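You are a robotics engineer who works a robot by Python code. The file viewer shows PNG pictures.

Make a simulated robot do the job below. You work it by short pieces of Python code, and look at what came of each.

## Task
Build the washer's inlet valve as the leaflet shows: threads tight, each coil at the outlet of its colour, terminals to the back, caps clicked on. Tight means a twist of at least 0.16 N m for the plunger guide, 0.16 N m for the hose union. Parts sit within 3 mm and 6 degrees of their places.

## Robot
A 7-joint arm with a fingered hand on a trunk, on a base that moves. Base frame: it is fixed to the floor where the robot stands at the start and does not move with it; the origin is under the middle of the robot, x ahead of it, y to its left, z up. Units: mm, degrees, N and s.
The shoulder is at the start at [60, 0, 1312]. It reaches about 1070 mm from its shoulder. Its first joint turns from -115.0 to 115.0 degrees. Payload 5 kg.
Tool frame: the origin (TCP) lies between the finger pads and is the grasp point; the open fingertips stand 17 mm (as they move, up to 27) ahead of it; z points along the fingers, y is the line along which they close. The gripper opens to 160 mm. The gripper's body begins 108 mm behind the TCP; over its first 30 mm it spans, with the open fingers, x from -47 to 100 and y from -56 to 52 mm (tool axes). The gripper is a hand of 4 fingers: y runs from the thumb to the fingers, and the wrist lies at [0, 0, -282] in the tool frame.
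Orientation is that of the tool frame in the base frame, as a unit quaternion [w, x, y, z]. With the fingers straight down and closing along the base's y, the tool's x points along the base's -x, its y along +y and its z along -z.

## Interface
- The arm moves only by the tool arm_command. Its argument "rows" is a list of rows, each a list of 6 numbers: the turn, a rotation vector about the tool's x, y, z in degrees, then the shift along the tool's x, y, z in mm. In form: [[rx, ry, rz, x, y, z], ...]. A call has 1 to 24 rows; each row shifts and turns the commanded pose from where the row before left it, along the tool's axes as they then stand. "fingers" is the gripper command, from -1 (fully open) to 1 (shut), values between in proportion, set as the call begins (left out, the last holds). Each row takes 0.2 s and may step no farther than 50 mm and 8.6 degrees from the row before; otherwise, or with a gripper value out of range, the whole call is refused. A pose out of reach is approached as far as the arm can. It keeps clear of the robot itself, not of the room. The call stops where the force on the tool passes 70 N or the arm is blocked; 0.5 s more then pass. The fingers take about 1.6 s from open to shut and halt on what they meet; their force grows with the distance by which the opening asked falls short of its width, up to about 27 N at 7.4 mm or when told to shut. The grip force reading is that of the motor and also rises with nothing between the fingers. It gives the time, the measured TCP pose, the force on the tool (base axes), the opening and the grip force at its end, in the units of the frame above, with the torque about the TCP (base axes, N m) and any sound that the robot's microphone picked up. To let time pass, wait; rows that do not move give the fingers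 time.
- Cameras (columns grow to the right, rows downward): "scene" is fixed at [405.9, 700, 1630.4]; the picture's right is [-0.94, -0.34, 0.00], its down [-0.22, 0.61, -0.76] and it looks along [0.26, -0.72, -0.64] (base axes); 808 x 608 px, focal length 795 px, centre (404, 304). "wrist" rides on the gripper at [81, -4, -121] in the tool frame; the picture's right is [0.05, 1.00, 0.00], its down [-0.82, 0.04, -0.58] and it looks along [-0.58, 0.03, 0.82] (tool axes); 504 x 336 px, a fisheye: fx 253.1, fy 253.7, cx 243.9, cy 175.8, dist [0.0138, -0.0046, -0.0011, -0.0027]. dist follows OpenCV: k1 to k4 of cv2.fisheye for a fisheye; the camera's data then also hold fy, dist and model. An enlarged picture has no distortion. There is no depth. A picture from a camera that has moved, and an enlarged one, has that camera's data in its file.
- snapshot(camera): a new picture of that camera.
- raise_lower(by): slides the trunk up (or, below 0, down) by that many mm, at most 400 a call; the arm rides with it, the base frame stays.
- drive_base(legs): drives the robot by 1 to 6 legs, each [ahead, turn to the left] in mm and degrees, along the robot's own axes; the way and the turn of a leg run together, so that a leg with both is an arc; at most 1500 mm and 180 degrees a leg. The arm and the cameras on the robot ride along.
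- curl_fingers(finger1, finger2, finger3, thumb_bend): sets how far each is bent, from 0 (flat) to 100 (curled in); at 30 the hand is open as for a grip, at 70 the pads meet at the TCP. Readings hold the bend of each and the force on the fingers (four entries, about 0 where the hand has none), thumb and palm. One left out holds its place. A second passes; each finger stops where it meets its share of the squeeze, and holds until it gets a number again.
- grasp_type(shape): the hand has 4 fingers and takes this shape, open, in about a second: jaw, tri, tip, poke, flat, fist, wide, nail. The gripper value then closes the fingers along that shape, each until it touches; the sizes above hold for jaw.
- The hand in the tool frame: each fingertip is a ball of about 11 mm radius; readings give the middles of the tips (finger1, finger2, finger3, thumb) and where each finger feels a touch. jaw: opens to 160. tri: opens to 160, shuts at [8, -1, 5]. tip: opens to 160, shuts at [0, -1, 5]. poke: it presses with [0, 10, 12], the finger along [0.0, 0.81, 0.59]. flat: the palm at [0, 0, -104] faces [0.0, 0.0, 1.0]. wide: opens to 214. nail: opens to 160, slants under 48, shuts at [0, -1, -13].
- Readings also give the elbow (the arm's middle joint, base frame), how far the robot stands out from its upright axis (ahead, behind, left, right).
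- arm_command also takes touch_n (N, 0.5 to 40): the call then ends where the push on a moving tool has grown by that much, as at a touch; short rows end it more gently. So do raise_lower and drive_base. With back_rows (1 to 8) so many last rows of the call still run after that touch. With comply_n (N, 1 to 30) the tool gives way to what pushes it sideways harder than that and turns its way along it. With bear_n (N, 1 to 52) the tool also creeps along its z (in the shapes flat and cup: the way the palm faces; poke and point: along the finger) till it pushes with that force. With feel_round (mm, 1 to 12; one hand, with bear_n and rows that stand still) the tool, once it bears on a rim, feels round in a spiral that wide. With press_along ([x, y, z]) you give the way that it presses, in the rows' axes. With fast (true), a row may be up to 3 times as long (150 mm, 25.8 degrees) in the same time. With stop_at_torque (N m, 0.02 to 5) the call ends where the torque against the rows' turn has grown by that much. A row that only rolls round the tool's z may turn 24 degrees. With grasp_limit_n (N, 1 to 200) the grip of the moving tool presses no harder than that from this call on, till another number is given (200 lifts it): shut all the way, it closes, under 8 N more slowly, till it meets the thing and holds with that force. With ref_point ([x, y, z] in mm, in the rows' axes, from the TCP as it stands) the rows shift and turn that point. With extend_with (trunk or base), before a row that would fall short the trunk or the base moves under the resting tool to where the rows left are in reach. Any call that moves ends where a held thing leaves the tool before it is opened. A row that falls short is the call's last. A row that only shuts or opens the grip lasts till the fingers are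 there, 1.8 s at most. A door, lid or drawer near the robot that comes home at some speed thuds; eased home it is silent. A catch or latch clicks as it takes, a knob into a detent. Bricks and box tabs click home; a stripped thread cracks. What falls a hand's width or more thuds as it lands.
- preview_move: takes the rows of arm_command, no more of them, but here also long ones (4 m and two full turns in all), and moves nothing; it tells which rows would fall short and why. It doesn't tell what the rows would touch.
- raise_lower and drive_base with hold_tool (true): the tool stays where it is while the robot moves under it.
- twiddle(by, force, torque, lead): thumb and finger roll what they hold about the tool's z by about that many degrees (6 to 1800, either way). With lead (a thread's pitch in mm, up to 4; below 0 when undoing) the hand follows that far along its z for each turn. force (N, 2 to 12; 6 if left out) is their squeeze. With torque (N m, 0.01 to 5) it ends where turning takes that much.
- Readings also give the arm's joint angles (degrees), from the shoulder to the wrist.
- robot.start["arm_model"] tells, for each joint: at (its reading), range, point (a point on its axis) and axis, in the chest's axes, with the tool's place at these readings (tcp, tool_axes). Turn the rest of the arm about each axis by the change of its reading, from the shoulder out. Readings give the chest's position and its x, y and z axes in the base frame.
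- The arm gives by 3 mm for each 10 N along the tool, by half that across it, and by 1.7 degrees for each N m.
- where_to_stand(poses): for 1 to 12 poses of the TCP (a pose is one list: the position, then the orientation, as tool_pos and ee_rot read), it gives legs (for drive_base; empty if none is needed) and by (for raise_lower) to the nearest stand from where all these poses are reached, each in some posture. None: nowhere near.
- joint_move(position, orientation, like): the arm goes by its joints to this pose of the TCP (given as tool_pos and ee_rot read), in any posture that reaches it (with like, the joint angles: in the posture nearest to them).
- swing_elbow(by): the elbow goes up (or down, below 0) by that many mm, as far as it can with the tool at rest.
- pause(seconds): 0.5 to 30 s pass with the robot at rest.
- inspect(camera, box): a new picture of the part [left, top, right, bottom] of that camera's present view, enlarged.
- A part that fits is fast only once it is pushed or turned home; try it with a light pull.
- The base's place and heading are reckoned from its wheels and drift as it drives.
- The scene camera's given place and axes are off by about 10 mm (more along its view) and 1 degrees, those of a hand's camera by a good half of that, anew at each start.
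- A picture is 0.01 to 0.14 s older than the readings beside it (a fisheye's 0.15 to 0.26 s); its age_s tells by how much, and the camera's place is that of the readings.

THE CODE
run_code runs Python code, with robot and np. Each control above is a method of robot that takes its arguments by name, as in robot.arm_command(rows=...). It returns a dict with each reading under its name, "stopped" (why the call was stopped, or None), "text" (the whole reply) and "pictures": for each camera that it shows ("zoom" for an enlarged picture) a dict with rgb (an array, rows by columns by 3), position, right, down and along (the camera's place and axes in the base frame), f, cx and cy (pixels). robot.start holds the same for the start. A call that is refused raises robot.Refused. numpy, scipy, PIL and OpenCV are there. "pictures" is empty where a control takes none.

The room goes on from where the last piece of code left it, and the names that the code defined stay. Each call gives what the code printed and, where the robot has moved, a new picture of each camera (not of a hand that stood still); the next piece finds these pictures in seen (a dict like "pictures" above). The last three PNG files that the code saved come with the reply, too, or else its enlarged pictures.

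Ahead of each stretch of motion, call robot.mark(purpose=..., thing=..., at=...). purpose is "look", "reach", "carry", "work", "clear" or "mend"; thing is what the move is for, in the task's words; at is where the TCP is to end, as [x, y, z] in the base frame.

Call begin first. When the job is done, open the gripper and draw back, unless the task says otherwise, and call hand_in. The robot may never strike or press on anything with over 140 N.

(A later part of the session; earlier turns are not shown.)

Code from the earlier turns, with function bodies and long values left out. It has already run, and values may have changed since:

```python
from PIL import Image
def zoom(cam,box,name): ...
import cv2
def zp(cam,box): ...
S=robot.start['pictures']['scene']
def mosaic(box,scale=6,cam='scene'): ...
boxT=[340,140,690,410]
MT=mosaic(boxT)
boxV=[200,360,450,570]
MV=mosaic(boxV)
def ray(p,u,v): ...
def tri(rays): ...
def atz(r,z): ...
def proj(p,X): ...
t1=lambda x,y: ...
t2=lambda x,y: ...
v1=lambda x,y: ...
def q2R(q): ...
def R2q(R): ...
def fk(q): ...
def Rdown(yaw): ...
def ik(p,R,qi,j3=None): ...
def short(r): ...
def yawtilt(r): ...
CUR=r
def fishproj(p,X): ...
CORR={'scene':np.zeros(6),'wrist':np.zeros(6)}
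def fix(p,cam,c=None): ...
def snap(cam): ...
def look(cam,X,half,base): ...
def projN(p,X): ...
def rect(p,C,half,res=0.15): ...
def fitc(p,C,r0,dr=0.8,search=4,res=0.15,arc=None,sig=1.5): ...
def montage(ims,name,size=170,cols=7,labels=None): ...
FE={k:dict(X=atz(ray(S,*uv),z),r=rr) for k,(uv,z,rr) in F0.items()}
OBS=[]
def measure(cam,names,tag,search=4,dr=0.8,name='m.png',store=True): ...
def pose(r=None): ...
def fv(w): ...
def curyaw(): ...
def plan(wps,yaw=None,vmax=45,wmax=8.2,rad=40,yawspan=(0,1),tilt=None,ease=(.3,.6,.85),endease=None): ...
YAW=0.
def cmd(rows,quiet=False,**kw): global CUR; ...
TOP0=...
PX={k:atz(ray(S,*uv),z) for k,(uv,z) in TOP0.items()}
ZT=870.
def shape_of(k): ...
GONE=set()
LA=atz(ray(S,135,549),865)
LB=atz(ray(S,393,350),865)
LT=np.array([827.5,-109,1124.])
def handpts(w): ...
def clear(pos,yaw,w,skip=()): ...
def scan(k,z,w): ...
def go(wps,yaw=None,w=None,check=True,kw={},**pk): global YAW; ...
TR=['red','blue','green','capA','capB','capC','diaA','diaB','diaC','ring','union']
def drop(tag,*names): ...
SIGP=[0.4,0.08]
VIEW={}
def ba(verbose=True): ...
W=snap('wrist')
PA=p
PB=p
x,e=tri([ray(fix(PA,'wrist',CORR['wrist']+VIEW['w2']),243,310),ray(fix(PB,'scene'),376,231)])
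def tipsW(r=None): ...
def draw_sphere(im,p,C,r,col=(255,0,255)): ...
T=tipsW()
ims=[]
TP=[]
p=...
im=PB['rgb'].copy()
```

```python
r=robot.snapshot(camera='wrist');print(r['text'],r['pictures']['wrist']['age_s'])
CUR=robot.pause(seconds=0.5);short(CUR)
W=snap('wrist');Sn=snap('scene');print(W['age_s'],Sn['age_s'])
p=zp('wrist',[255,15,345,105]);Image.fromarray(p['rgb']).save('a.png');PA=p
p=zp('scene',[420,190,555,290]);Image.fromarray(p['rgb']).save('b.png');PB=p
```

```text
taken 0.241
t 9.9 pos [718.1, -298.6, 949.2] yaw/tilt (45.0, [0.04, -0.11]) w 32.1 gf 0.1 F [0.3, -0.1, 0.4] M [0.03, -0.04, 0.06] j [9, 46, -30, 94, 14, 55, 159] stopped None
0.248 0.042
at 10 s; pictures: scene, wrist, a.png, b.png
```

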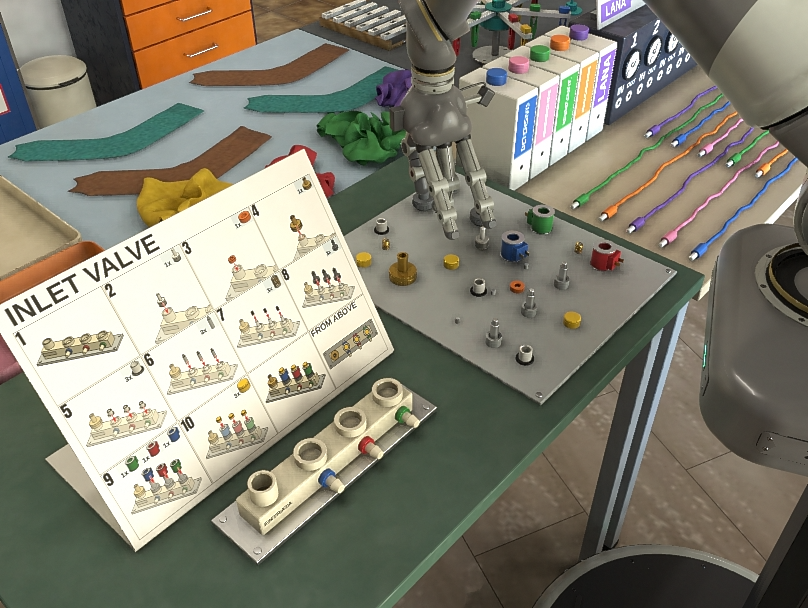

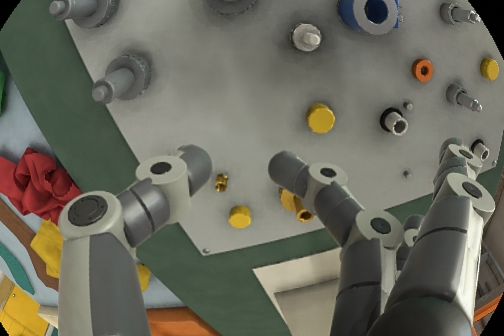

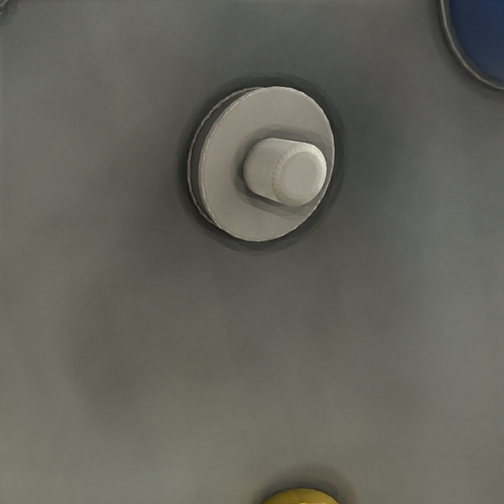

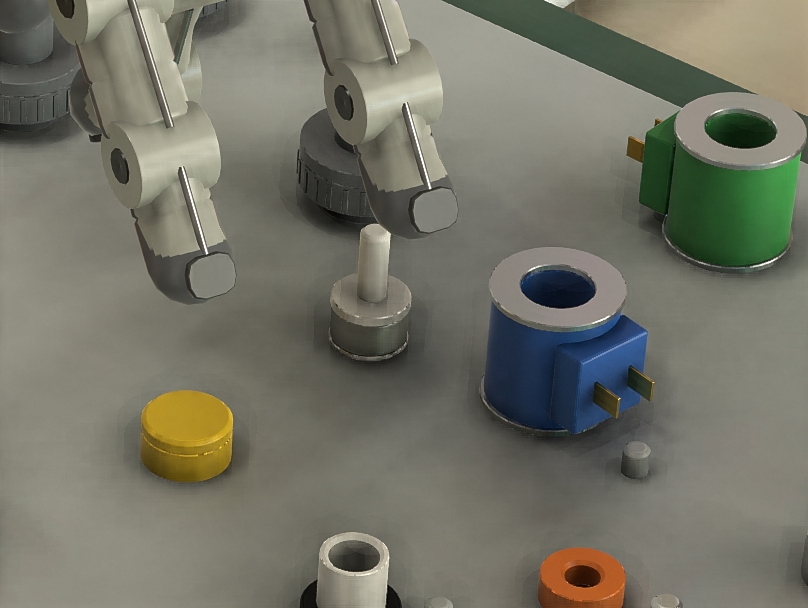

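```python
OBS[:]=[o for o in OBS if o['tag']!='w2']
o=measure('wrist',['blue','capA','capB','capC','diaA','diaC','ring','union'],'w3',search=3,dr=0.4)
for o_ in OBS:
    if o_['tag'] in('w0','w1'): o_['k']=2
ba()
x,e=tri([ray(fix(PA,'wrist',CORR['wrist']+VIEW['w3']),303,175),ray(fix(PB,'scene'),376,231)]);print('filter top',x,e)
FE['filter']=dict(X=x-[0,0,.8],r=3.75)
o=measure('wrist',['filter'],'w3',search=2,dr=0.5,name='m0.png',store=False);print(o['filter']['c'])
def refresh():
    global ZT,LA,LB,LT
    Sc=fix(S,'scene');dz=FE['red']['X'][2]-906;ZT=870+dz
    for k,(uv,z) in TOP0.items(): PX[k]=atz(ray(Sc,*uv),z+dz)
    for k in FE: PX[k]=FE[k]['X'].copy()
    LA=atz(ray(Sc,135,549),865+dz);LB=atz(ray(Sc,393,350),865+dz);e=(LB-LA)/np.linalg.norm(LB-LA)
    o,d=ray(Sc,307,151);LT=o+d*((LB-o)@e)/(d@e)
refresh();print(ZT);scan('filter',897,30)
```

```text
w3 {'blue': ([-0.3, -0.0], np.float64(9.8), 4.4), 'capA': ([-0.2, -0.1], np.float64(11.98), 2.9), 'capB': ([-0.1, -0.3], np.float64(11.98), 2.8), 'capC': ([-0.6, 0.5], np.float64(12.13), 2.5), 'diaA': ([-0.2, -0.1], np.float64(6.45), 4.5), 'diaC': ([-0.4, 0.5], np.float64(6.34), 3.8), 'ring': ([-0.3, 0.0], np.float64(10.78), 2.8), 'union': ([-0.1, -0.2], np.float64(8.78), 2.5)}
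scene [-0.49  0.03  0.59] [-0.9  2.8 -3.3] sd [0.25 0.31 0.25] [5.5 6.1 6.7]
wrist [ 0.52 -0.29  0.11] [-1.   0.6 -0.4] sd [0.15 0.24 0.29] [4.4 4.1 4.1]
{'blue': [584.1, -308.4, 896.2], 'capA': [668.0, -252.7, 872.8], 'capB': [800.2, -213.6, 872.8], 'capC': [464.5, -177.6, 872.8], 'diaA': [609.8, -202.9, 879.9], 'diaB': [804.1, -304.7, 880.0], 'diaC': [511.6, -82.9, 880.0], 'green': [554.0, -396.6, 896.2], 'inlet': [732.5, 255.6, 920.0], 'red': [444.9, -330.5, 896.2], 'ring': [556.4, -228.2, 868.3], 'sb': [705.3, 191.1, 908.0], 'sg': [654.6, 71.5, 908.0], 'sr': [680.1, 131.3, 908.0], 'union': [729.5, -198.8, 903.6]}
sd [3.9 3.7 4.4] rms 0.24 worst [('w0', 'diaB', 0.6), ('w0', 'green', 0.6), ('w0', 'red', 0.6), ('w1', 'capB', 0.5), ('w0', 'union', 0.4)]
filter top [ 635.69453424 -317.39263175  896.59022901] [np.float64(0.11464023156022825), np.float64(0.11464023156028105)]
w3 {'filter': ([-0.1, -0.2], np.float64(3.77), 2.8)}
[ 635.60703424 -317.60513175  895.79022901]
860.2189647629975
filter [(30, -3, 'g3'), (40, -5, 'blue'), (50, -9, 'blue'), (60, -12, 'blue'), (70, -12, 'blue'), (80, -12, 'blue'), (90, -12, 'blue'), (100, -12, 'blue'), (110, -9, 'blue'), (120, -6, 'blue'), (130, -1, 'blue'), (140, 2, 'green'), (150, 2, 'green'), (160, 5, 'green'), (170, 9, 'g3'), (180, 1, 'g3'), (190, -4, 'g3'), (200, -4, 'g3'), (210, -1, 'blue'), (220, -6, 'blue'), (230, -10, 'blue')]
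at 10 s; pictures: m.png, m0.png
```

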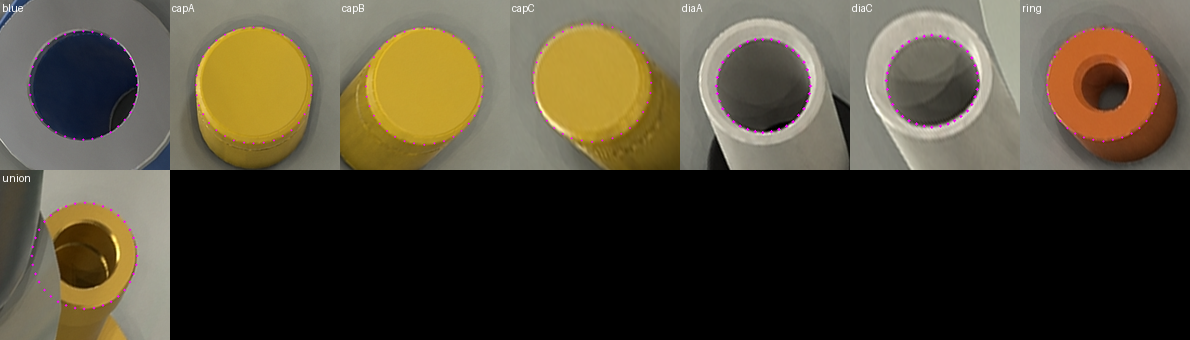

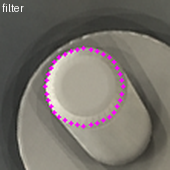

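```python
def fishray(p,u,v):
    x=(u-p['cx'])/p['f'];y=(v-p['cy'])/p['fy'];td=np.hypot(x,y);th=td;k=p['dist']
    for _ in range(20): th=td/(1+k[0]*th**2+k[1]*th**4+k[2]*th**6+k[3]*th**8)
    d=p['along']*np.cos(th)+(p['right']*x+p['down']*y)/max(td,1e-9)*np.sin(th)
    return np.array(p['position'],float),d
def toolx(p,u,v,x,r=None):
    P,R=pose(r);o,d=fishray(p,u,v) if p.get('model')=='fisheye' else ray(p,u,v)
    o=R.T@(o-P);d=R.T@d;return o+d*(x-o[0])/d[0]
Wc=fix(W,'wrist')
for nm,u,v,x in(('f2 dip',328,173,11),('f2 pip',380,226,12),('th ip',160,168,13),('th mp',86,213,14),('f1 dip',463,153,41),('f1 pip',473,190,42)):
    print(nm,toolx(Wc,u,v,x).round(1))
W0=fix(robot.start['pictures']['wrist'],'wrist')
for nm,u,v,x in(('open th ip',82,166,13),('open th mp',70,214,14),('open f1 dip',419,135,41),('open f1 pip',445,177,42)):
    print(nm,toolx(W0,u,v,x,robot.start).round(1))
p=zp('wrist',[30,100,504,336]);Image.fromarray(p['rgb']).resize((1000,1000)).crop((0,200,1000,800)).save('a.png')
```

```text
f2 dip [ 11.   44.3 -17.1]
f2 pip [ 12.   57.3 -56.8]
th ip [ 13.  -40.7 -21.9]
th mp [ 14.  -63.7 -58. ]
f1 dip [ 41.  108.8 -38.3]
f1 pip [ 42.   82.7 -70.6]
open th ip [ 13.  -89.6 -20.2]
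open th mp [ 14.  -73.8 -57.9]
open f1 dip [ 41.   86.5 -21.7]
open f1 pip [ 42.   71.9 -61.1]
at 10 s; pictures: a.png
```

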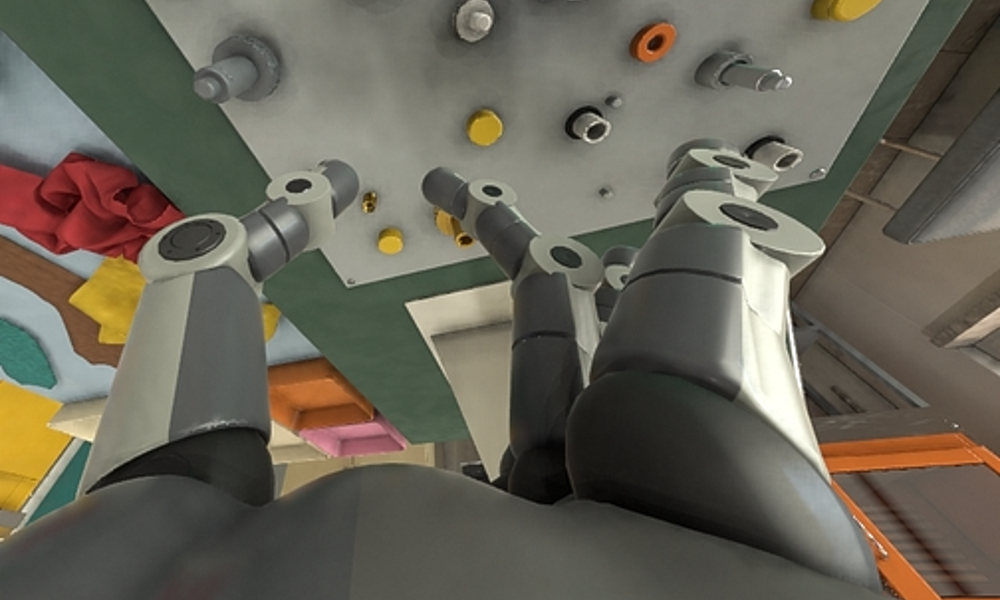

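```python
def handpts(w):
    P=[]
    def chain(x,js):
        for a,b in zip(js[:-1],js[1:]):
            for t in np.linspace(0,1,8): v=np.array(a)*(1-t)+np.array(b)*t;P.append([x,v[0],v[1],v[2]])
    for x in(30,-30): chain(x,[(124.5,-15,10.5),(109,-38,13),(83,-71,14),(45,-115,15)])
    chain(0,[(10+w/2,6,10),(31+.41*w,-14-.09*w,12.5),(50+.22*w,-55,14),(45,-115,15)])
    chain(0,[(-12.5-w/2,3.8,12.5),(-27.5-.41*w,-21,14),(-61-.08*w,-58,16),(-45,-115,17)])
    for y in(-15,0,15): P.append([85,y,-125,22])
    for y in(-35,0,35):
        for x in(-30,0,30): P.append([x,y,-130,26])
    return np.array(P)
Sc=fix(S,'scene')
TERM={}
for k,pts in {'blue':[(462,360),(527,327)],'red':[(1044,408),(1085,371)]}.items():
    a,b=[atz(ray(Sc,*t2(*q)),ZT+30) for q in pts];m=(a+b)/2-PX[k];e=b-a
    print(k,np.linalg.norm(e).round(1),np.hypot(*m[:2]).round(1),np.degrees(np.arctan2(m[1],m[0])).round(1),np.degrees(np.arctan2(e[1],e[0])).round(1))
ims=[]
for k in('blue','red','green'):
    p=fix(look('scene',PX[k]-[0,0,15],45,Sn),'scene');im,n=rect(p,PX[k]-[0,0,6],40,.16);ims.append(im)
Image.fromarray(np.hstack(ims)).save('a.png')
```

```text
blue 23.2 22.4 144.3 -123.2
red 20.7 22.6 159.9 -112.0
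at 10 s; pictures: a.png
```

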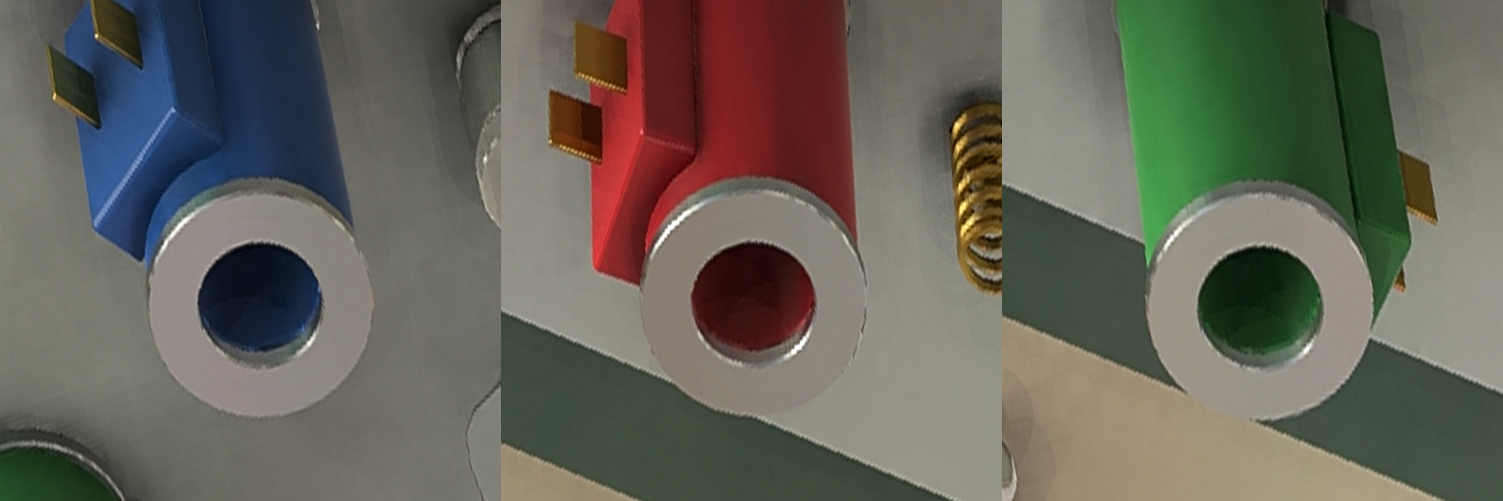

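```python
TERM={'blue':146.,'red':159.,'green':-22.}
def cyls(k):
    X=PX[k][:2]
    if k in TERM:
        d=np.array([np.cos(np.radians(TERM[k])),np.sin(np.radians(TERM[k]))]);n=np.array([-d[1],d[0]])
        return [(X,18.3,36.5),(X+d*18+n*6,6,30),(X+d*18-n*6,6,30),(X+d*25,8,22)]
    return [(X,r,h) for r,h in shape_of(k)]
def clear(pos,yaw,w,skip=(),extra=()):
    H=handpts(w);W=H[:,:3]@Rdown(yaw).T+pos;best=(1e9,'')
    L=[(k,X,rr,ZT+h) for k in PX if k not in skip and k not in GONE for X,rr,h in cyls(k)]+list(extra)
    for k,X,rr,zt in L:
        d=np.hypot(np.maximum(np.hypot(*(W[:,:2]-X[:2]).T)-rr,0),np.maximum(W[:,2]-zt,0))-H[:,3]
        best=min(best,(round(d.min()),k))
    e1=LA-LB;e2=LT-LB;D=W-LB;a=np.clip(D@e1/(e1@e1),0,1);b=np.clip(D@e2/(e2@e2),0,1)
    d=np.linalg.norm(D-a[:,None]*e1-b[:,None]*e2,axis=1)-H[:,3];best=min(best,(round(d.min()),'leaflet'))
    n=np.array([.41,.912]);D=W[:,:2]-np.array([624.,-517]);along=D@np.array([.912,-.41])
    d=np.sqrt(np.maximum(D@n,0)**2+np.maximum(-along,0)**2+np.maximum(W[:,2]-1060,0)**2)-H[:,3];best=min(best,(round(d.min()),'binder'))
    return best
def scan(k,z,w,ys=range(20,241,10)):
    print(k,' '.join('%d:%d%s'%((y,)+clear(np.r_[PX[k][:2],z],y,w,(k,))) for y in ys))
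scan('filter',897.5,24);scan('ring',877,36)
```

```text
filter 20:-2g3 30:1g3 40:6blue 50:2blue 60:-2blue 70:-4blue 80:-5blue 90:-4blue 100:-2blue 110:2blue 120:5green 130:6green 140:6green 150:5green 160:9green 170:10g3 180:3g3 190:-1g3 200:-2g3 210:1g3 220:2g2 230:1blue 240:-3blue
ring 20:-7plB 30:-12plB 40:-8plB 50:0plB 60:8plB 70:12capC 80:13capC 90:9diaA 100:5diaA 110:1plA 120:-5red 130:4plA 140:-1red 150:-4red 160:8spB 170:9blue 180:6blue 190:0plB 200:-7plB 210:-10plB 220:-8plB 230:-2filter 240:-5filter
at 10 s; pictures: none, as the robot has not moved
```

```python
Z3=[[0]*6]
def go(wps,yaw=None,w=None,check=True,kw={},still=0,skip=None,**pk):
    global YAW
    rows,y1,path=plan(wps,yaw,**pk)
    if skip is not None:
        ww=CUR['gripper_width'] if w is None else max(w,CUR['gripper_width'])
        c=min(clear(p,y,ww if i<3 or w is None else w,skip)+(i,) for i,(p,y) in enumerate(path));print('clearance',c,'of',len(rows))
        if c[0]<2: raise RuntimeError('clearance')
    if check and len(rows)>4:
        pv=robot.preview_move(rows=rows[:24])['text']
        if 'every row is in reach' not in pv: print('PREVIEW',pv);raise RuntimeError('preview')
    k=dict(kw);rows=rows+Z3*still
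    if w is not None: k['fingers']=fv(w)
    for i in range(0,len(rows),24):
        cmd(rows[i:i+24],**k)
        if CUR['stopped']: break
    YAW=y1
    return CUR
def draw_circle(im,p,C,r,col=(255,0,255),n=40,ax=None):
    a,b=(np.array([1.,0,0]),np.array([0,1.,0])) if ax is None else ax
    for t in np.linspace(0,2*np.pi,n,endpoint=False):
        u=proj(p,np.array(C)+(a*np.cos(t)+b*np.sin(t))*r)
        if np.all(np.abs(u)<5000): cv2.circle(im,(int(u[0]),int(u[1])),1,col,-1)
V={}
def views(C,half=28,circles=(),name='a.png',size=500,tips=False,cams=('wrist','scene')):
    """enlarged pair round C with circles (centre, radius) drawn in; keeps the corrected pictures in V"""
    ims=[]
    for cam in cams:
        b=snap(cam);p=look(cam,C,half,b);pc=fix(p,cam);H,Wd=p['rgb'].shape[:2]
        uv=proj(pc,C);D=np.linalg.norm(np.array(C)-pc['position']);h=half*pc['f']/D/max(((np.array(C)-pc['position'])@pc['along'])/D,.5)
        s=size/(2*h);M=np.array([[s,0,size/2-s*(uv[0]-.5)-.5],[0,s,size/2-s*(uv[1]-.5)-.5]])
        q=dict(pc);q['rgb']=cv2.warpAffine(p['rgb'],M,(size,size),flags=cv2.INTER_CUBIC);q['f']=pc['f']*s;q['cx']=(pc['cx']-uv[0])*s+size/2;q['cy']=(pc['cy']-uv[1])*s+size/2
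        V[cam]=q;im=q['rgb'].copy()
        for i,c in enumerate(circles): draw_circle(im,q,c[0],c[1],[(255,0,255),(0,255,255),(255,60,0),(0,0,255)][i%4])
        if tips:
            T=tipsW()
            for i,rr in((3,12.5),(1,10)): draw_sphere(im,q,T[i],rr,(0,255,0))
        ims.append(im)
    Image.fromarray(np.hstack(ims)).save(name)
def intool(X):
    P,R=pose();return R.T@(np.array(X)-P)
F=PX['filter'].copy()
robot.mark(purpose='reach',thing='filter',at=[F[0],F[1],897.5])
go([(F[0],F[1],935),(F[0],F[1],897.5)],yaw=38,w=24,rad=25,still=2,skip=('filter',),vmax=30)
o=measure('wrist',['filter','capA','capB','diaA','union','blue'],'w4',search=3,dr=0.4,store=False)
print('filter in tool',intool(o['filter']['c']),CUR['fingertips'])
views(F-[0,0,8],circles=[(F,3.75)],tips=True)
```

```text
clearance (5, 'g3', 6) of 7
t 12.2 pos [637.0, -317.1, 898.7] yaw/tilt (37.9, [0.07, -0.22]) w 23.8 gf 0.0 F [0.8, 0.9, 0.9] M [0.0, -0.03, -0.01] j [14, 46, -29, 106, 24, 43, 157] stopped None
   >> ['mean force: [-0.26, 0.08, 0.0]', "joints allow a turn about the tool's z of: [60.0, -360.0]"]
w4 {'filter': ([-2.1, -1.0], np.float64(3.46), 1.7), 'capA': ([-1.7, -1.5], np.float64(11.86), 2.8), 'capB': ([-2.4, -1.7], np.float64(12.01), 2.4), 'diaA': ([-2.0, -2.3], np.float64(5.85), 1.3), 'union': ([-2.4, -2.1], np.float64(8.81), 2.4), 'blue': ([-1.2, -1.1], np.float64(9.65), 4.2)}
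filter in tool [3.51434315 1.09736863 2.91021023] [[30.5, 124.1, -14.0], [0.8, 21.8, 5.8], [-29.9, 124.1, -13.7], [-0.2, -24.3, 4.1]]
at 12 s; pictures: scene, wrist, m.png, a.png
```

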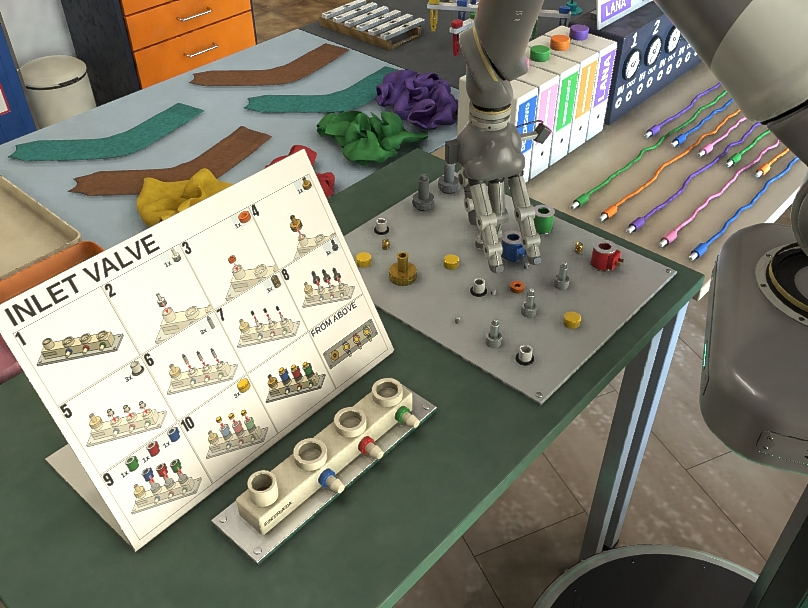

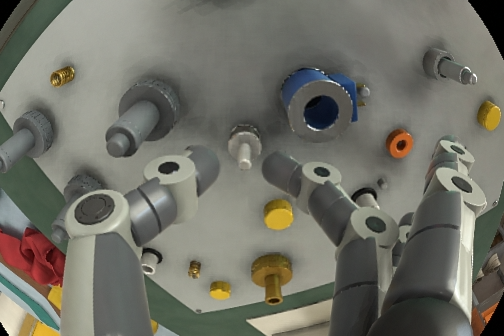

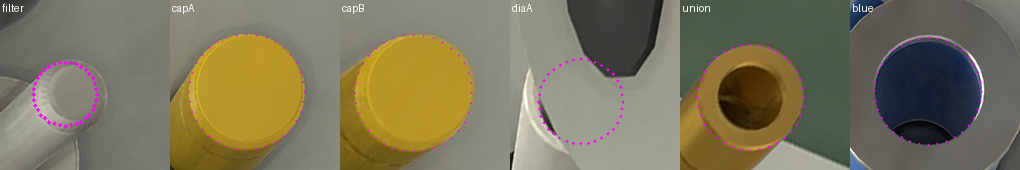

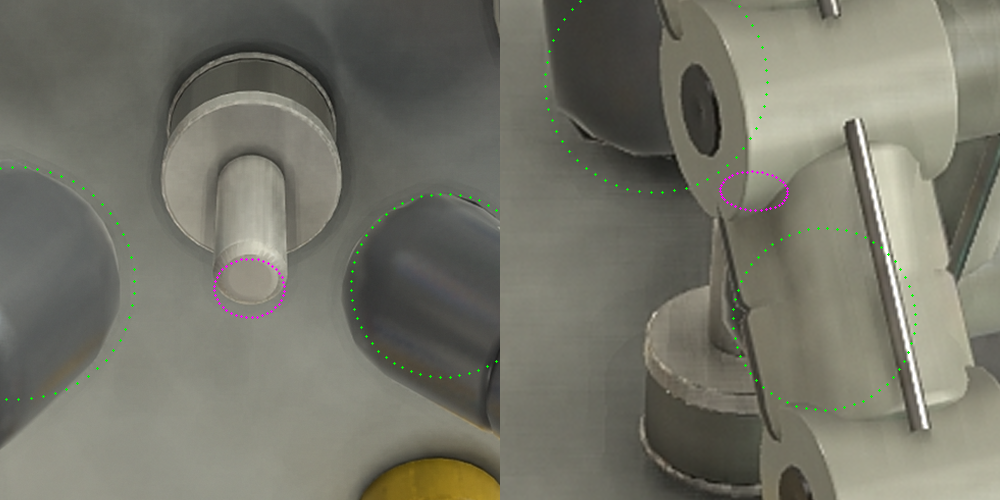

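```python
o=measure('wrist',['capA','capB','capC','union','blue','ring','diaB'],'w4',search=4,dr=0.4)
SIGP[:]=[1.0,0.12]
ba()
for t,v in VIEW.items(): print(t,np.degrees(v[:3]).round(2),v[3:].round(1))
```

```text
w4 {'capA': ([-1.7, -1.4], np.float64(11.86), 2.9), 'capB': ([-2.4, -1.7], np.float64(12.01), 2.4), 'capC': ([-0.1, -2.1], np.float64(11.82), 2.7), 'union': ([-2.4, -2.1], np.float64(8.81), 2.4), 'blue': ([-1.2, -1.1], np.float64(9.65), 4.1), 'ring': ([-0.9, -1.6], np.float64(10.7), 2.9), 'diaB': ([-2.8, -1.2], np.float64(6.19), 3.3)}
scene [-0.48  0.01  0.54] [-0.3  3.8 -4.2] sd [0.24 0.32 0.26] [5.7 6.1 7.8]
wrist [ 0.61 -0.28  0.04] [-1.2  1.1 -0.2] sd [0.18 0.24 0.3 ] [4.5 4.2 4.1]
{'blue': [584.0, -308.5, 895.7], 'capA': [667.9, -252.6, 872.1], 'capB': [800.3, -213.4, 872.1], 'capC': [464.2, -177.7, 872.1], 'diaA': [609.6, -202.9, 879.2], 'diaB': [804.3, -304.7, 879.2], 'diaC': [511.3, -82.9, 879.2], 'green': [554.0, -396.8, 895.7], 'inlet': [731.7, 256.7, 920.0], 'red': [444.7, -330.7, 895.7], 'ring': [556.2, -228.3, 867.7], 'sb': [704.6, 192.1, 908.0], 'sg': [654.0, 72.5, 908.0], 'sr': [679.5, 132.3, 908.0], 'union': [729.5, -198.6, 902.9]}
sd [4.2 4.  4.4] rms 0.15 worst [('w0', 'diaB', 0.4), ('w0', 'green', 0.4), ('w0', 'union', 0.4), ('w0', 'diaA', 0.3), ('w1', 'capB', 0.3)]
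w0 [-0.01  0.    0.01] [ 0.   0.2 -0. ]
w1 [ 0.06 -0.02  0.03] [-0.1 -0.6 -0.2]
w2 [-0.03 -0.   -0.03] [0.  0.1 0.1]
w3 [-0.   -0.01 -0.04] [ 0.2 -0.3  0.2]
w4 [-0.02  0.01 -0.  ] [-0.2  0.9 -0. ]
at 12 s; pictures: m.png
```

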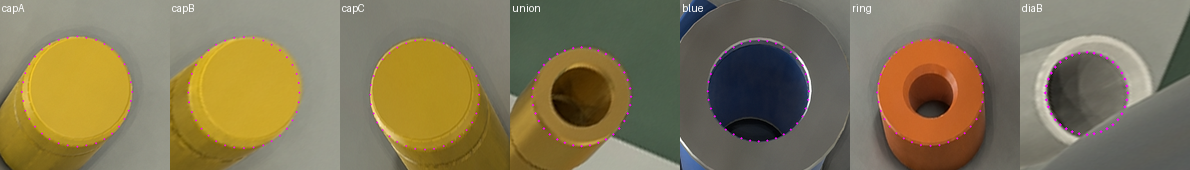

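```python
views(F-[0,0,8],cams=('wrist',),name='/tmp/x.png')
P_,R_=pose()
def tcp_err(u,v,z):
    X=atz(ray(V['wrist'],u,v),z);t=intool(X);print('target in tool',t.round(2));return X,t
# body top circle of the filter is the sharper feature
c,rr,sc,vis=fitc(V['wrist'],[F[0],F[1],896.0],3.0,0.4,3,res=.08);print(c,rr,intool(c))
c2,rr2,sc,vis2=fitc(V['wrist'],[F[0],F[1],874.5],11,1,4,res=.1);print(c2,rr2,intool(c2))
montage([vis,vis2],'m.png',size=250)
```

```text
[ 634.87453424 -318.21263175  896.        ] 2.9800000000000004 [2.3569822  0.43874081 2.70142472]
[ 634.16953424 -318.84263175  874.5       ] 10.724999999999998 [ 3.27237329  0.4563409  24.20271943]
at 12 s; pictures: x.png, m.png
```

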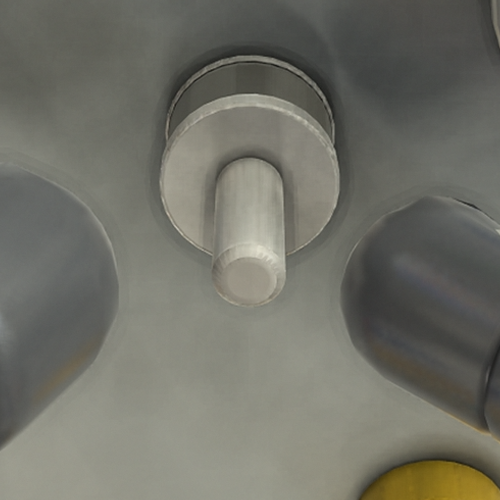

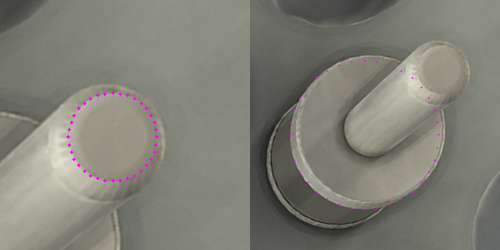

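```python
cmd([[0,0,0,2.3,1.8,1.7]]+Z3)
cmd(Z3,fingers=1,grasp_limit_n=8)
print(CUR['fingertips'],CUR['finger forces'])
robot.mark(purpose='carry',thing='filter',at=[728,245,930])
P_,R_=pose()
go([P_+[0,0,60]],vmax=25,still=2)
print(CUR['fingertips'],CUR['finger forces'])
P_,R_=pose();views(P_-[0,0,15],tips=True)
```

```text
t 12.6 pos [634.4, -316.6, 896.0] yaw/tilt (38.2, [0.26, -0.4]) w 23.8 gf 0.1 F [-0.5, -0.4, 0.3] M [0.02, 0.01, -0.02] j [14, 46, -29, 106, 25, 42, 157] stopped None
   >> ["joints allow a turn about the tool's z of: [60.0, -360.0]"]
t 13.9 pos [634.3, -316.6, 895.6] yaw/tilt (38.1, [0.11, -0.33]) w 4.4 gf 8.3 F [0.3, -0.8, 0.2] M [0.0, 0.0, 0.02] j [14, 46, -29, 106, 25, 42, 157] stopped None
   >> ['mean force: [0.16, -0.05, 0.04]', 'touch: [-, [-0.9, 4.2, 5.7], -, [-0.3, -3.9, 4.4]]', "joints allow a turn about the tool's z of: [60.0, -360.0]"]
[[30.5, 119.5, -10.9], [0.2, 12.1, 6.1], [-30.6, 119.9, -11.0], [0.6, -15.5, 4.5]] [0.1, 5.9, 0.0, 0.0, 5.7, 0.0]
t 15.5 pos [634.0, -317.8, 957.9] yaw/tilt (38.1, [0.0, 0.0]) w 3.8 gf 8.0 F [-0.3, 0.6, -0.9] M [0.01, -0.01, -0.01] j [10, 40, -34, 106, 19, 50, 157] stopped None
   >> ['mean force: [0.48, 0.3, 0.09]', 'touch: [-, [-1.7, 3.5, 6.5], -, [-1.0, -4.0, 5.4]]', "joints allow a turn about the tool's z of: [90.0, -360.0]"]
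[[30.9, 98.1, 3.8], [0.2, 12.1, 6.1], [-29.2, 97.9, 4.4], [0.1, -13.9, 3.9]] [0.0, 7.0, 0.0, 0.0, 7.0, 0.0]
at 16 s; pictures: scene, wrist, a.png
```

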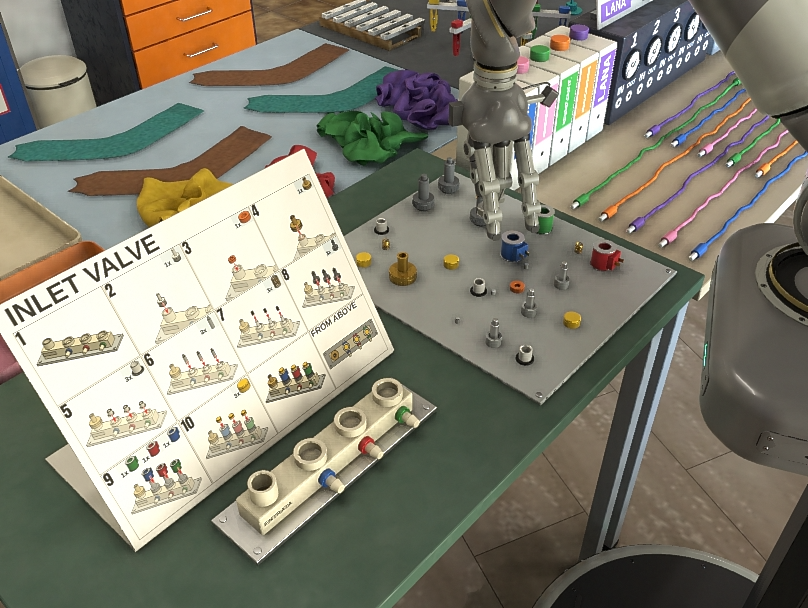

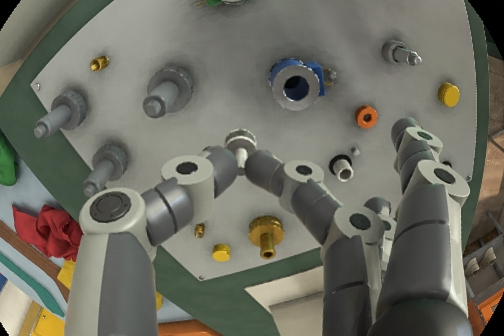

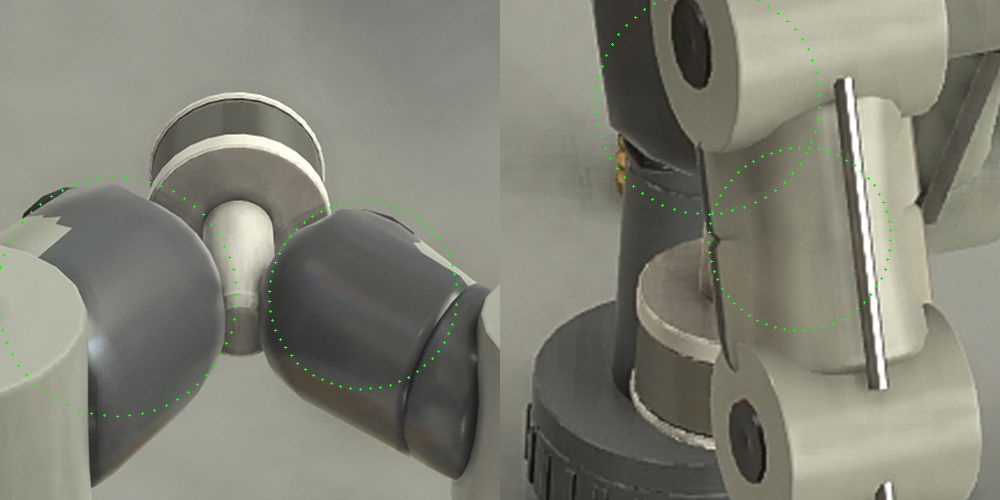

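```python
OUT=[0]
def handpts(w):
    P=[]
    def chain(x,js):
        for a,b in zip(js[:-1],js[1:]):
            for t in np.linspace(0,1,8): v=np.array(a)*(1-t)+np.array(b)*t;P.append([x,v[0],v[1],v[2]])
    for x in(30,-30):
        if OUT[0] in(0,2): chain(x,[(124.5,-15,10.5),(109,-38,13),(83,-71,14),(45,-115,15)])
        if OUT[0] in(1,2): chain(x,[(98,4,10.5),(92,-24,13),(74,-62,14),(45,-115,15)])
        if OUT[0]==2: chain(x,[(112,-4,10.5),(101,-30,13)])
    chain(0,[(10+w/2,6,10),(31+.41*w,-14-.09*w,12.5),(50+.22*w,-55,14),(45,-115,15)])
    chain(0,[(-12.5-w/2,3.8,12.5),(-27.5-.41*w,-21,14),(-61-.08*w,-58,16),(-45,-115,17)])
    for y in(-15,0,15): P.append([85,y,-125,22])
    for y in(-35,0,35):
        for x in(-30,0,30): P.append([x,y,-130,26])
    return np.array(P)
OUT[0]=1;GONE.add('filter')
Sc=fix(S,'scene')
for k,z in(('inlet',909.5),('sb',897.5),('sr',897.5),('sg',897.5)):
    o_=[q for q in OBS if q['name']==k and q['cam']=='scene'][0];FE[k]['X']=atz(ray(fix(o_['p'],'scene'),*o_['uv']),z);print(k,FE[k]['X'])
refresh()
go([(610,-60,985),(700,175,985)],yaw=110,rad=150,still=2,skip=())
print(CUR['fingertips'],CUR['bend'])
o=measure('wrist',['inlet','sb','sr','sg'],'w5',search=7,dr=0.6)
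```

```text
inlet [736.52207193 250.09249897 909.5       ]
sb [708.91583802 184.66570173 897.5       ]
sr [683.48917426 123.9613839  897.5       ]
sg [657.61377057  63.29083886 897.5       ]
clearance (49, 'plB', 2) of 14
t 18.8 pos [701.7, 177.0, 985.6] yaw/tilt (109.7, [-0.19, 0.13]) w 3.8 gf 8.0 F [-1.1, 0.2, -0.7] M [-0.01, 0.01, 0.0] j [-32, 33, -15, 108, 0, 48, 157] stopped None
   >> ['mean force: [0.39, 0.29, 0.28]', 'touch: [-, [-1.3, 3.1, 6.4], -, [-1.8, -5.2, 5.2]]', "joints allow a turn about the tool's z of: [90.0, -360.0]"]
[[30.9, 98.1, 3.8], [0.2, 12.1, 6.1], [-29.2, 97.9, 4.4], [0.1, -13.9, 3.9]] [24.0, 69.0, 24.0, 69.0]
w5 {'inlet': ([-7.2, 2.7], np.float64(14.65), 1.5), 'sb': ([-2.1, 7.0], np.float64(18.05), 1.6), 'sr': ([-0.7, 6.6], np.float64(18.05), 1.3), 'sg': ([-1.1, 7.0], np.float64(19.36), 1.4)}
at 19 s; pictures: scene, wrist, m.png
```

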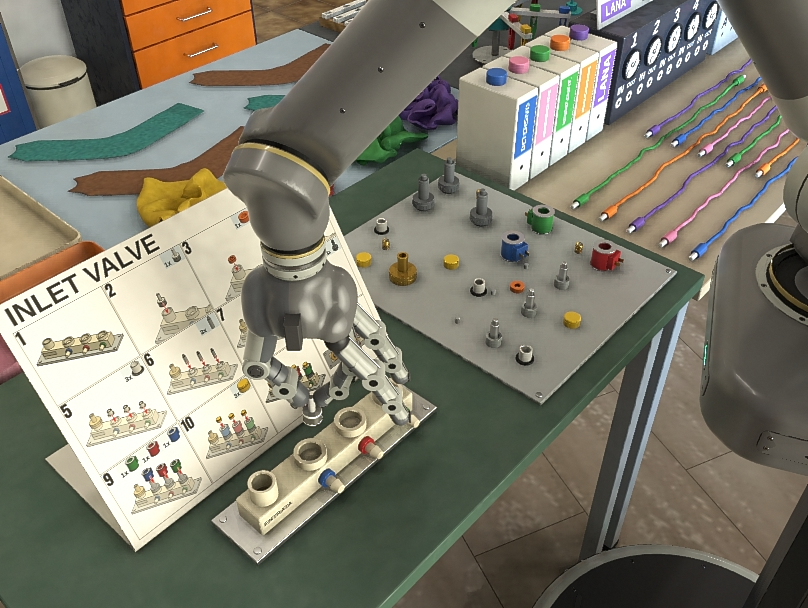

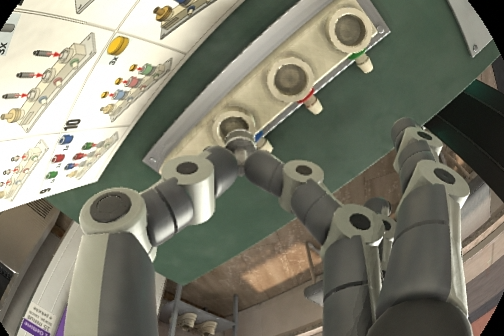

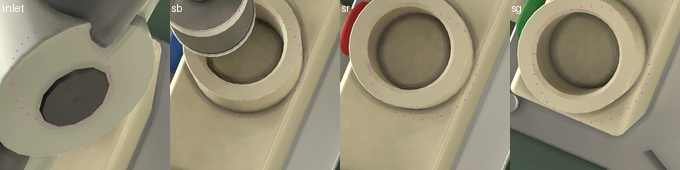

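```python
drop('w5','inlet','sb','sr','sg')
def setz(k,z):
    o_=[q for q in OBS if q['name']==k and q['cam']=='scene'][0];FE[k]['X']=atz(ray(fix(o_['p'],'scene'),*o_['uv']),z)
for k in('sb','sr','sg'): setz(k,907)
o=measure('wrist',['sb','sr','sg'],'w5',search=5,dr=0.6)
drop('s0','sb','sr','sg')
o=measure('scene',['sb','sr'],'s0',search=1.5,dr=0.3,name='m0.png')
```

```text
w5 {'sb': ([0.8, 3.5], np.float64(19.02), 2.2), 'sr': ([0.6, 3.5], np.float64(19.02), 2.9), 'sg': ([0.9, 3.5], np.float64(18.99), 2.7)}
s0 {'sb': ([0.1, 0.1], np.float64(18.76), 3.2), 'sr': ([0.0, 0.0], np.float64(18.76), 3.2)}
at 19 s; pictures: m.png, m0.png
```

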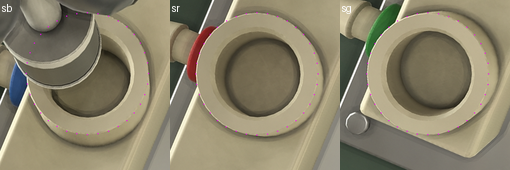

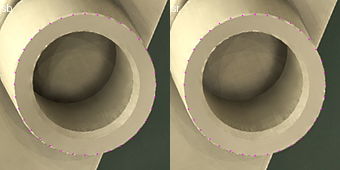

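```python
def mosaic_cam(Mz,box):
    p={a:b for a,b in S.items() if a!='rgb'};p['f']=S['f']*6;p['cx']=(404-box[0])*6;p['cy']=(304-box[1])*6;p['rgb']=Mz;return p
PV=mosaic_cam(MV,boxV);PT_=mosaic_cam(MT,boxT)
for k in('sr','sg'):
    pc=fix(PV,'scene');c,rr,sc,vis=fitc(pc,FE[k]['X'],18.76,0.1,2);print(k,c-FE[k]['X'],rr)
OBS.append(dict(cam='scene',tag='s0',name='sg',p={a:b for a,b in PV.items() if a!='rgb'},uv=proj(pc,c)))
ba()
for t,v in VIEW.items(): print(t,np.degrees(v[:3]).round(2),v[3:].round(1))
P_,R_=pose();views(P_-[0,0,18],tips=True)
```

```text
sr [-0.0125  0.05    0.    ] 18.772499999999997
sg [ 0.25   -0.2125  0.    ] 18.772499999999997
scene [-0.44  0.07  0.55] [-0.8  5.8 -5.2] sd [0.21 0.31 0.25] [5.5 5.3 7.7]
wrist [ 0.64 -0.32  0.07] [ 1.2  1.1 -0.3] sd [0.16 0.22 0.29] [3.3 3.7 3.8]
{'blue': [582.4, -306.8, 895.8], 'capA': [666.4, -251.0, 872.1], 'capB': [798.7, -211.9, 872.1], 'capC': [462.8, -176.0, 872.1], 'diaA': [608.1, -201.3, 879.2], 'diaB': [802.6, -303.1, 879.2], 'diaC': [509.9, -81.2, 879.2], 'green': [552.4, -395.0, 895.8], 'inlet': [735.2, 251.8, 909.5], 'red': [443.2, -328.9, 895.8], 'ring': [554.7, -226.6, 867.7], 'sb': [703.6, 193.5, 907.4], 'sg': [653.1, 73.7, 907.4], 'sr': [678.4, 133.6, 907.4], 'union': [728.0, -197.0, 902.8]}
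sd [3.6 2.9 4.3] rms 0.13 worst [('w1', 'capB', 0.3), ('w0', 'union', 0.3), ('w0', 'diaB', 0.3), ('w1', 'union', 0.3), ('w0', 'green', 0.3)]
w0 [-0.    0.    0.01] [0. 0. 0.]
w1 [ 0.06 -0.02  0.03] [-0.1 -0.7 -0.3]
w2 [-0.03 -0.   -0.03] [0.  0.1 0.1]
w3 [-0.02 -0.02 -0.03] [ 0.2 -0.1  0.4]
w4 [-0.02  0.01 -0.  ] [-0.2  1.   0.1]
w5 [ 0.01  0.01 -0.  ] [ 0.1 -0.  -0.2]
at 19 s; pictures: a.png
```

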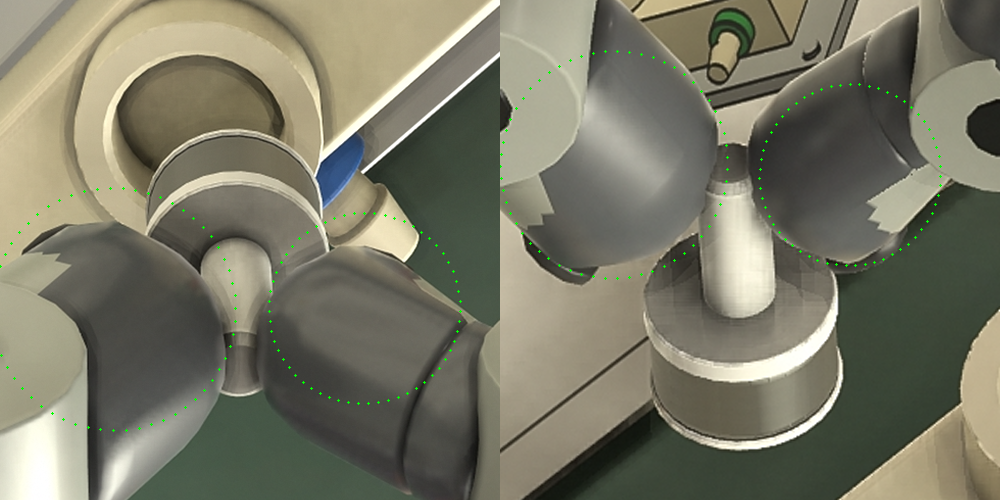

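```python
def camR(p):
    R=np.array([p['right'],p['down'],p['along']],float).T;U,_,Vt=np.linalg.svd(R);return U@Vt
w_=robot.start['pictures']['wrist'];P0,R0=pose(robot.start)
CT=R0.T@(w_['position']-P0);CR=R0.T@camR(w_);print(CT,CR.T.round(4))
def tool_from(p):
    R=camR(p)@CR.T;return np.array(p['position'])-R@CT,R
rr_=robot.snapshot(camera='wrist');print(rr_.keys())
Pw,Rw=tool_from(rr_['pictures']['wrist']);print(Pw,np.degrees(Rw[:2,2]),pose()[0],yawtilt(CUR))
e=FE['sb']['X']-FE['sg']['X'];print('pitch',np.linalg.norm(e)/2);e/=np.linalg.norm(e);nn=np.array([e[1],-e[0],0]);print(e,np.degrees(np.arctan2(nn[1],nn[0])))
o_=[q for q in OBS if q['name']=='inlet' and q['cam']=='scene'][0];o,d=ray(fix(o_['p'],'scene'),*o_['uv'])
X=o+d*((FE['sb']['X']-o)@nn)/(d@nn);print('inlet',X,(X-FE['sb']['X'])@e);FE['inlet']['X']=X
```

```text
[  81.1          -2.94139436 -120.69435861] [[ 0.0506  0.9987 -0.0014]
 [-0.8155  0.0405 -0.5773]
 [-0.5765  0.0303  0.8165]]
dict_keys(['stopped', 'text', 'taken', 'pictures'])
[701.59474689 180.28438059 986.12112991] [-0.00941079  0.31089322] [701.7 177.  985.6] (109.7, [-0.19, 0.13])
pitch 64.98607898529357
[ 3.88796529e-01  9.21323640e-01 -9.77693032e-05] -22.87963673600351
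inlet [730.78919481 257.86397302 919.12611066] 69.87846903651483
at 19 s; pictures: none, as the robot has not moved
```

```python
print(CUR['pictures'].keys())
if 'wrist' in CUR['pictures']:
    p=CUR['pictures']['wrist'];P_,R_=pose();print(R_.T@(p['position']-P_),p['position'])
print(rr_['pictures']['wrist']['position'],seen['wrist']['position'])
print([ (o['tag'],o['p']['position']) for o in OBS if o['tag']=='w5'])
print(robot.preview_move(rows=[[0]*6])['text'],tipsW().round(1))
print(CUR['text'])
```

```text
dict_keys([])
[ 731.8  104.3 1106.4] [ 731.8  104.3 1106.4]
[('w5', array([ 731.8,  104.3, 1106.4])), ('w5', array([ 731.8,  104.3, 1106.4])), ('w5', array([ 731.8,  104.3, 1106.4]))]
every row is in reach
fingertips at the last pose, as now bent (base frame): [[619.0, 114.0, 982.0], [690.0, 171.0, 980.0], [598.0, 170.0, 982.0], [714.0, 180.0, 982.0]] [[619.7 114.9 981.9]
 [690.4 172.7 979.5]
 [599.7 171.5 981.5]
 [714.8 181.6 981.7]]
time: 18.8
tool_pos: [701.7, 177.0, 985.6]
ee_rot: [0.0, 0.818, -0.576, -0.002]
ft_force: [-1.1, 0.2, -0.7]
mean force: [0.39, 0.29, 0.28]
moment: [-0.01, 0.01, 0.0]
gripper_width: 3.8
finger_force: 8.0
shape: tip
bend: [24.0, 69.0, 24.0, 69.0]
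finger forces: [0.0, 6.8, 0.1, 0.0, 6.9, 0.0]
fingertips: [[30.9, 98.1, 3.8], [0.2, 12.1, 6.1], [-29.2, 97.9, 4.4], [0.1, -13.9, 3.9]]
touch: [-, [-1.3, 3.1, 6.4], -, [-1.8, -5.2, 5.2]]
joint angles: [-31.9, 32.7, -15.3, 107.7, 0.3, 48.0, 157.1]
elbow: [418.5, 117.7, 1539.0]
joints allow a turn about the tool's z of: [90.0, -360.0]
trunk travel left (down, up): [-841.0, 149.0]
robot x, y, heading: [146.2, 1.6, 0.2]
stands out: [625.0, 302.0, 345.0, 345.0]
chest position: [149.2, 0.3, 1232.8]
chest axes: [[1.0, 0.0019, 0.0], [-0.0019, 1.0, -0.0001], [0.0, 0.0001, 1.0]]
at 19 s; pictures: scene, wrist
```

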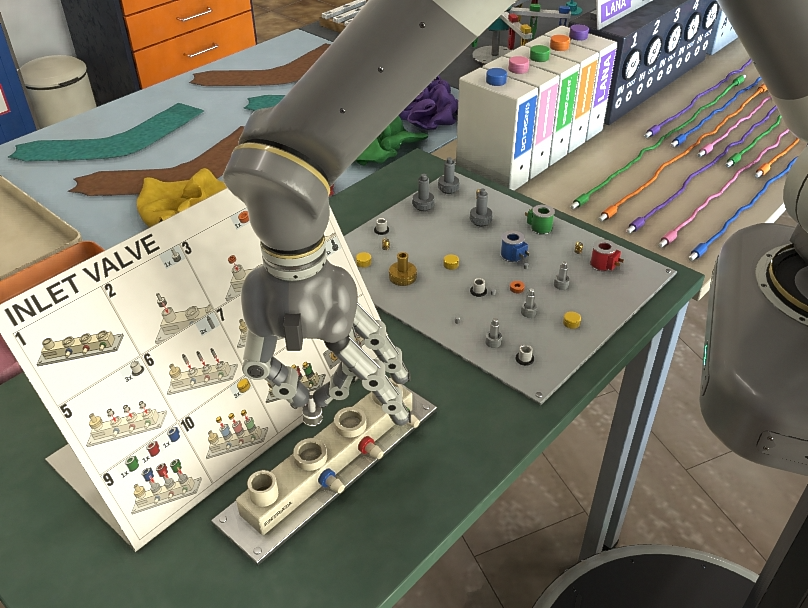

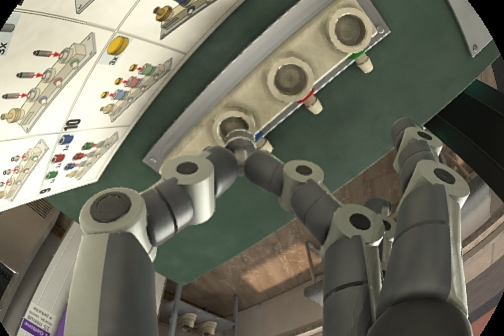

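```python
I=FE['inlet']['X'].copy()
go([(I[0],I[1]-1,985),(I[0],I[1]-1,964)],yaw=115,rad=20,vmax=30,still=3)
print(CUR['fingertips'],CUR.get('touch'))
W=snap('wrist');print('pose from picture',tool_from(W)[0].round(1))
o=measure('wrist',['sb','sr'],'w6',search=4,dr=0.3)
P_,R_=pose();views(P_-[0,0,28],half=34,tips=True,circles=[(I,15.4)],size=600)
```

```text
t 20.7 pos [729.5, 253.2, 963.5] yaw/tilt (115.2, [0.0, -0.0]) w 3.8 gf 7.8 F [0.5, 0.0, 1.0] M [-0.04, 0.01, 0.02] j [-36, 41, -14, 96, -1, 52, 158] stopped None
   >> ['mean force: [-0.09, 0.36, -0.43]', 'touch: [-, [-0.8, 3.5, 6.4], -, [-3.0, -3.8, 5.1]]', "joints allow a turn about the tool's z of: [80.0, -360.0]"]
[[30.9, 98.1, 3.8], [0.2, 12.1, 6.1], [-29.2, 97.9, 4.4], [0.1, -13.9, 3.9]] [None, [-0.8, 3.5, 6.4], None, [-3.0, -3.8, 5.1]]
pose from picture [729.8 257.5 961.8]
w6 {'sb': ([1.0, -1.3], np.float64(18.72), 3.0), 'sr': ([1.3, -0.6], np.float64(18.72), 2.9)}
at 21 s; pictures: scene, wrist, m.png, a.png
```

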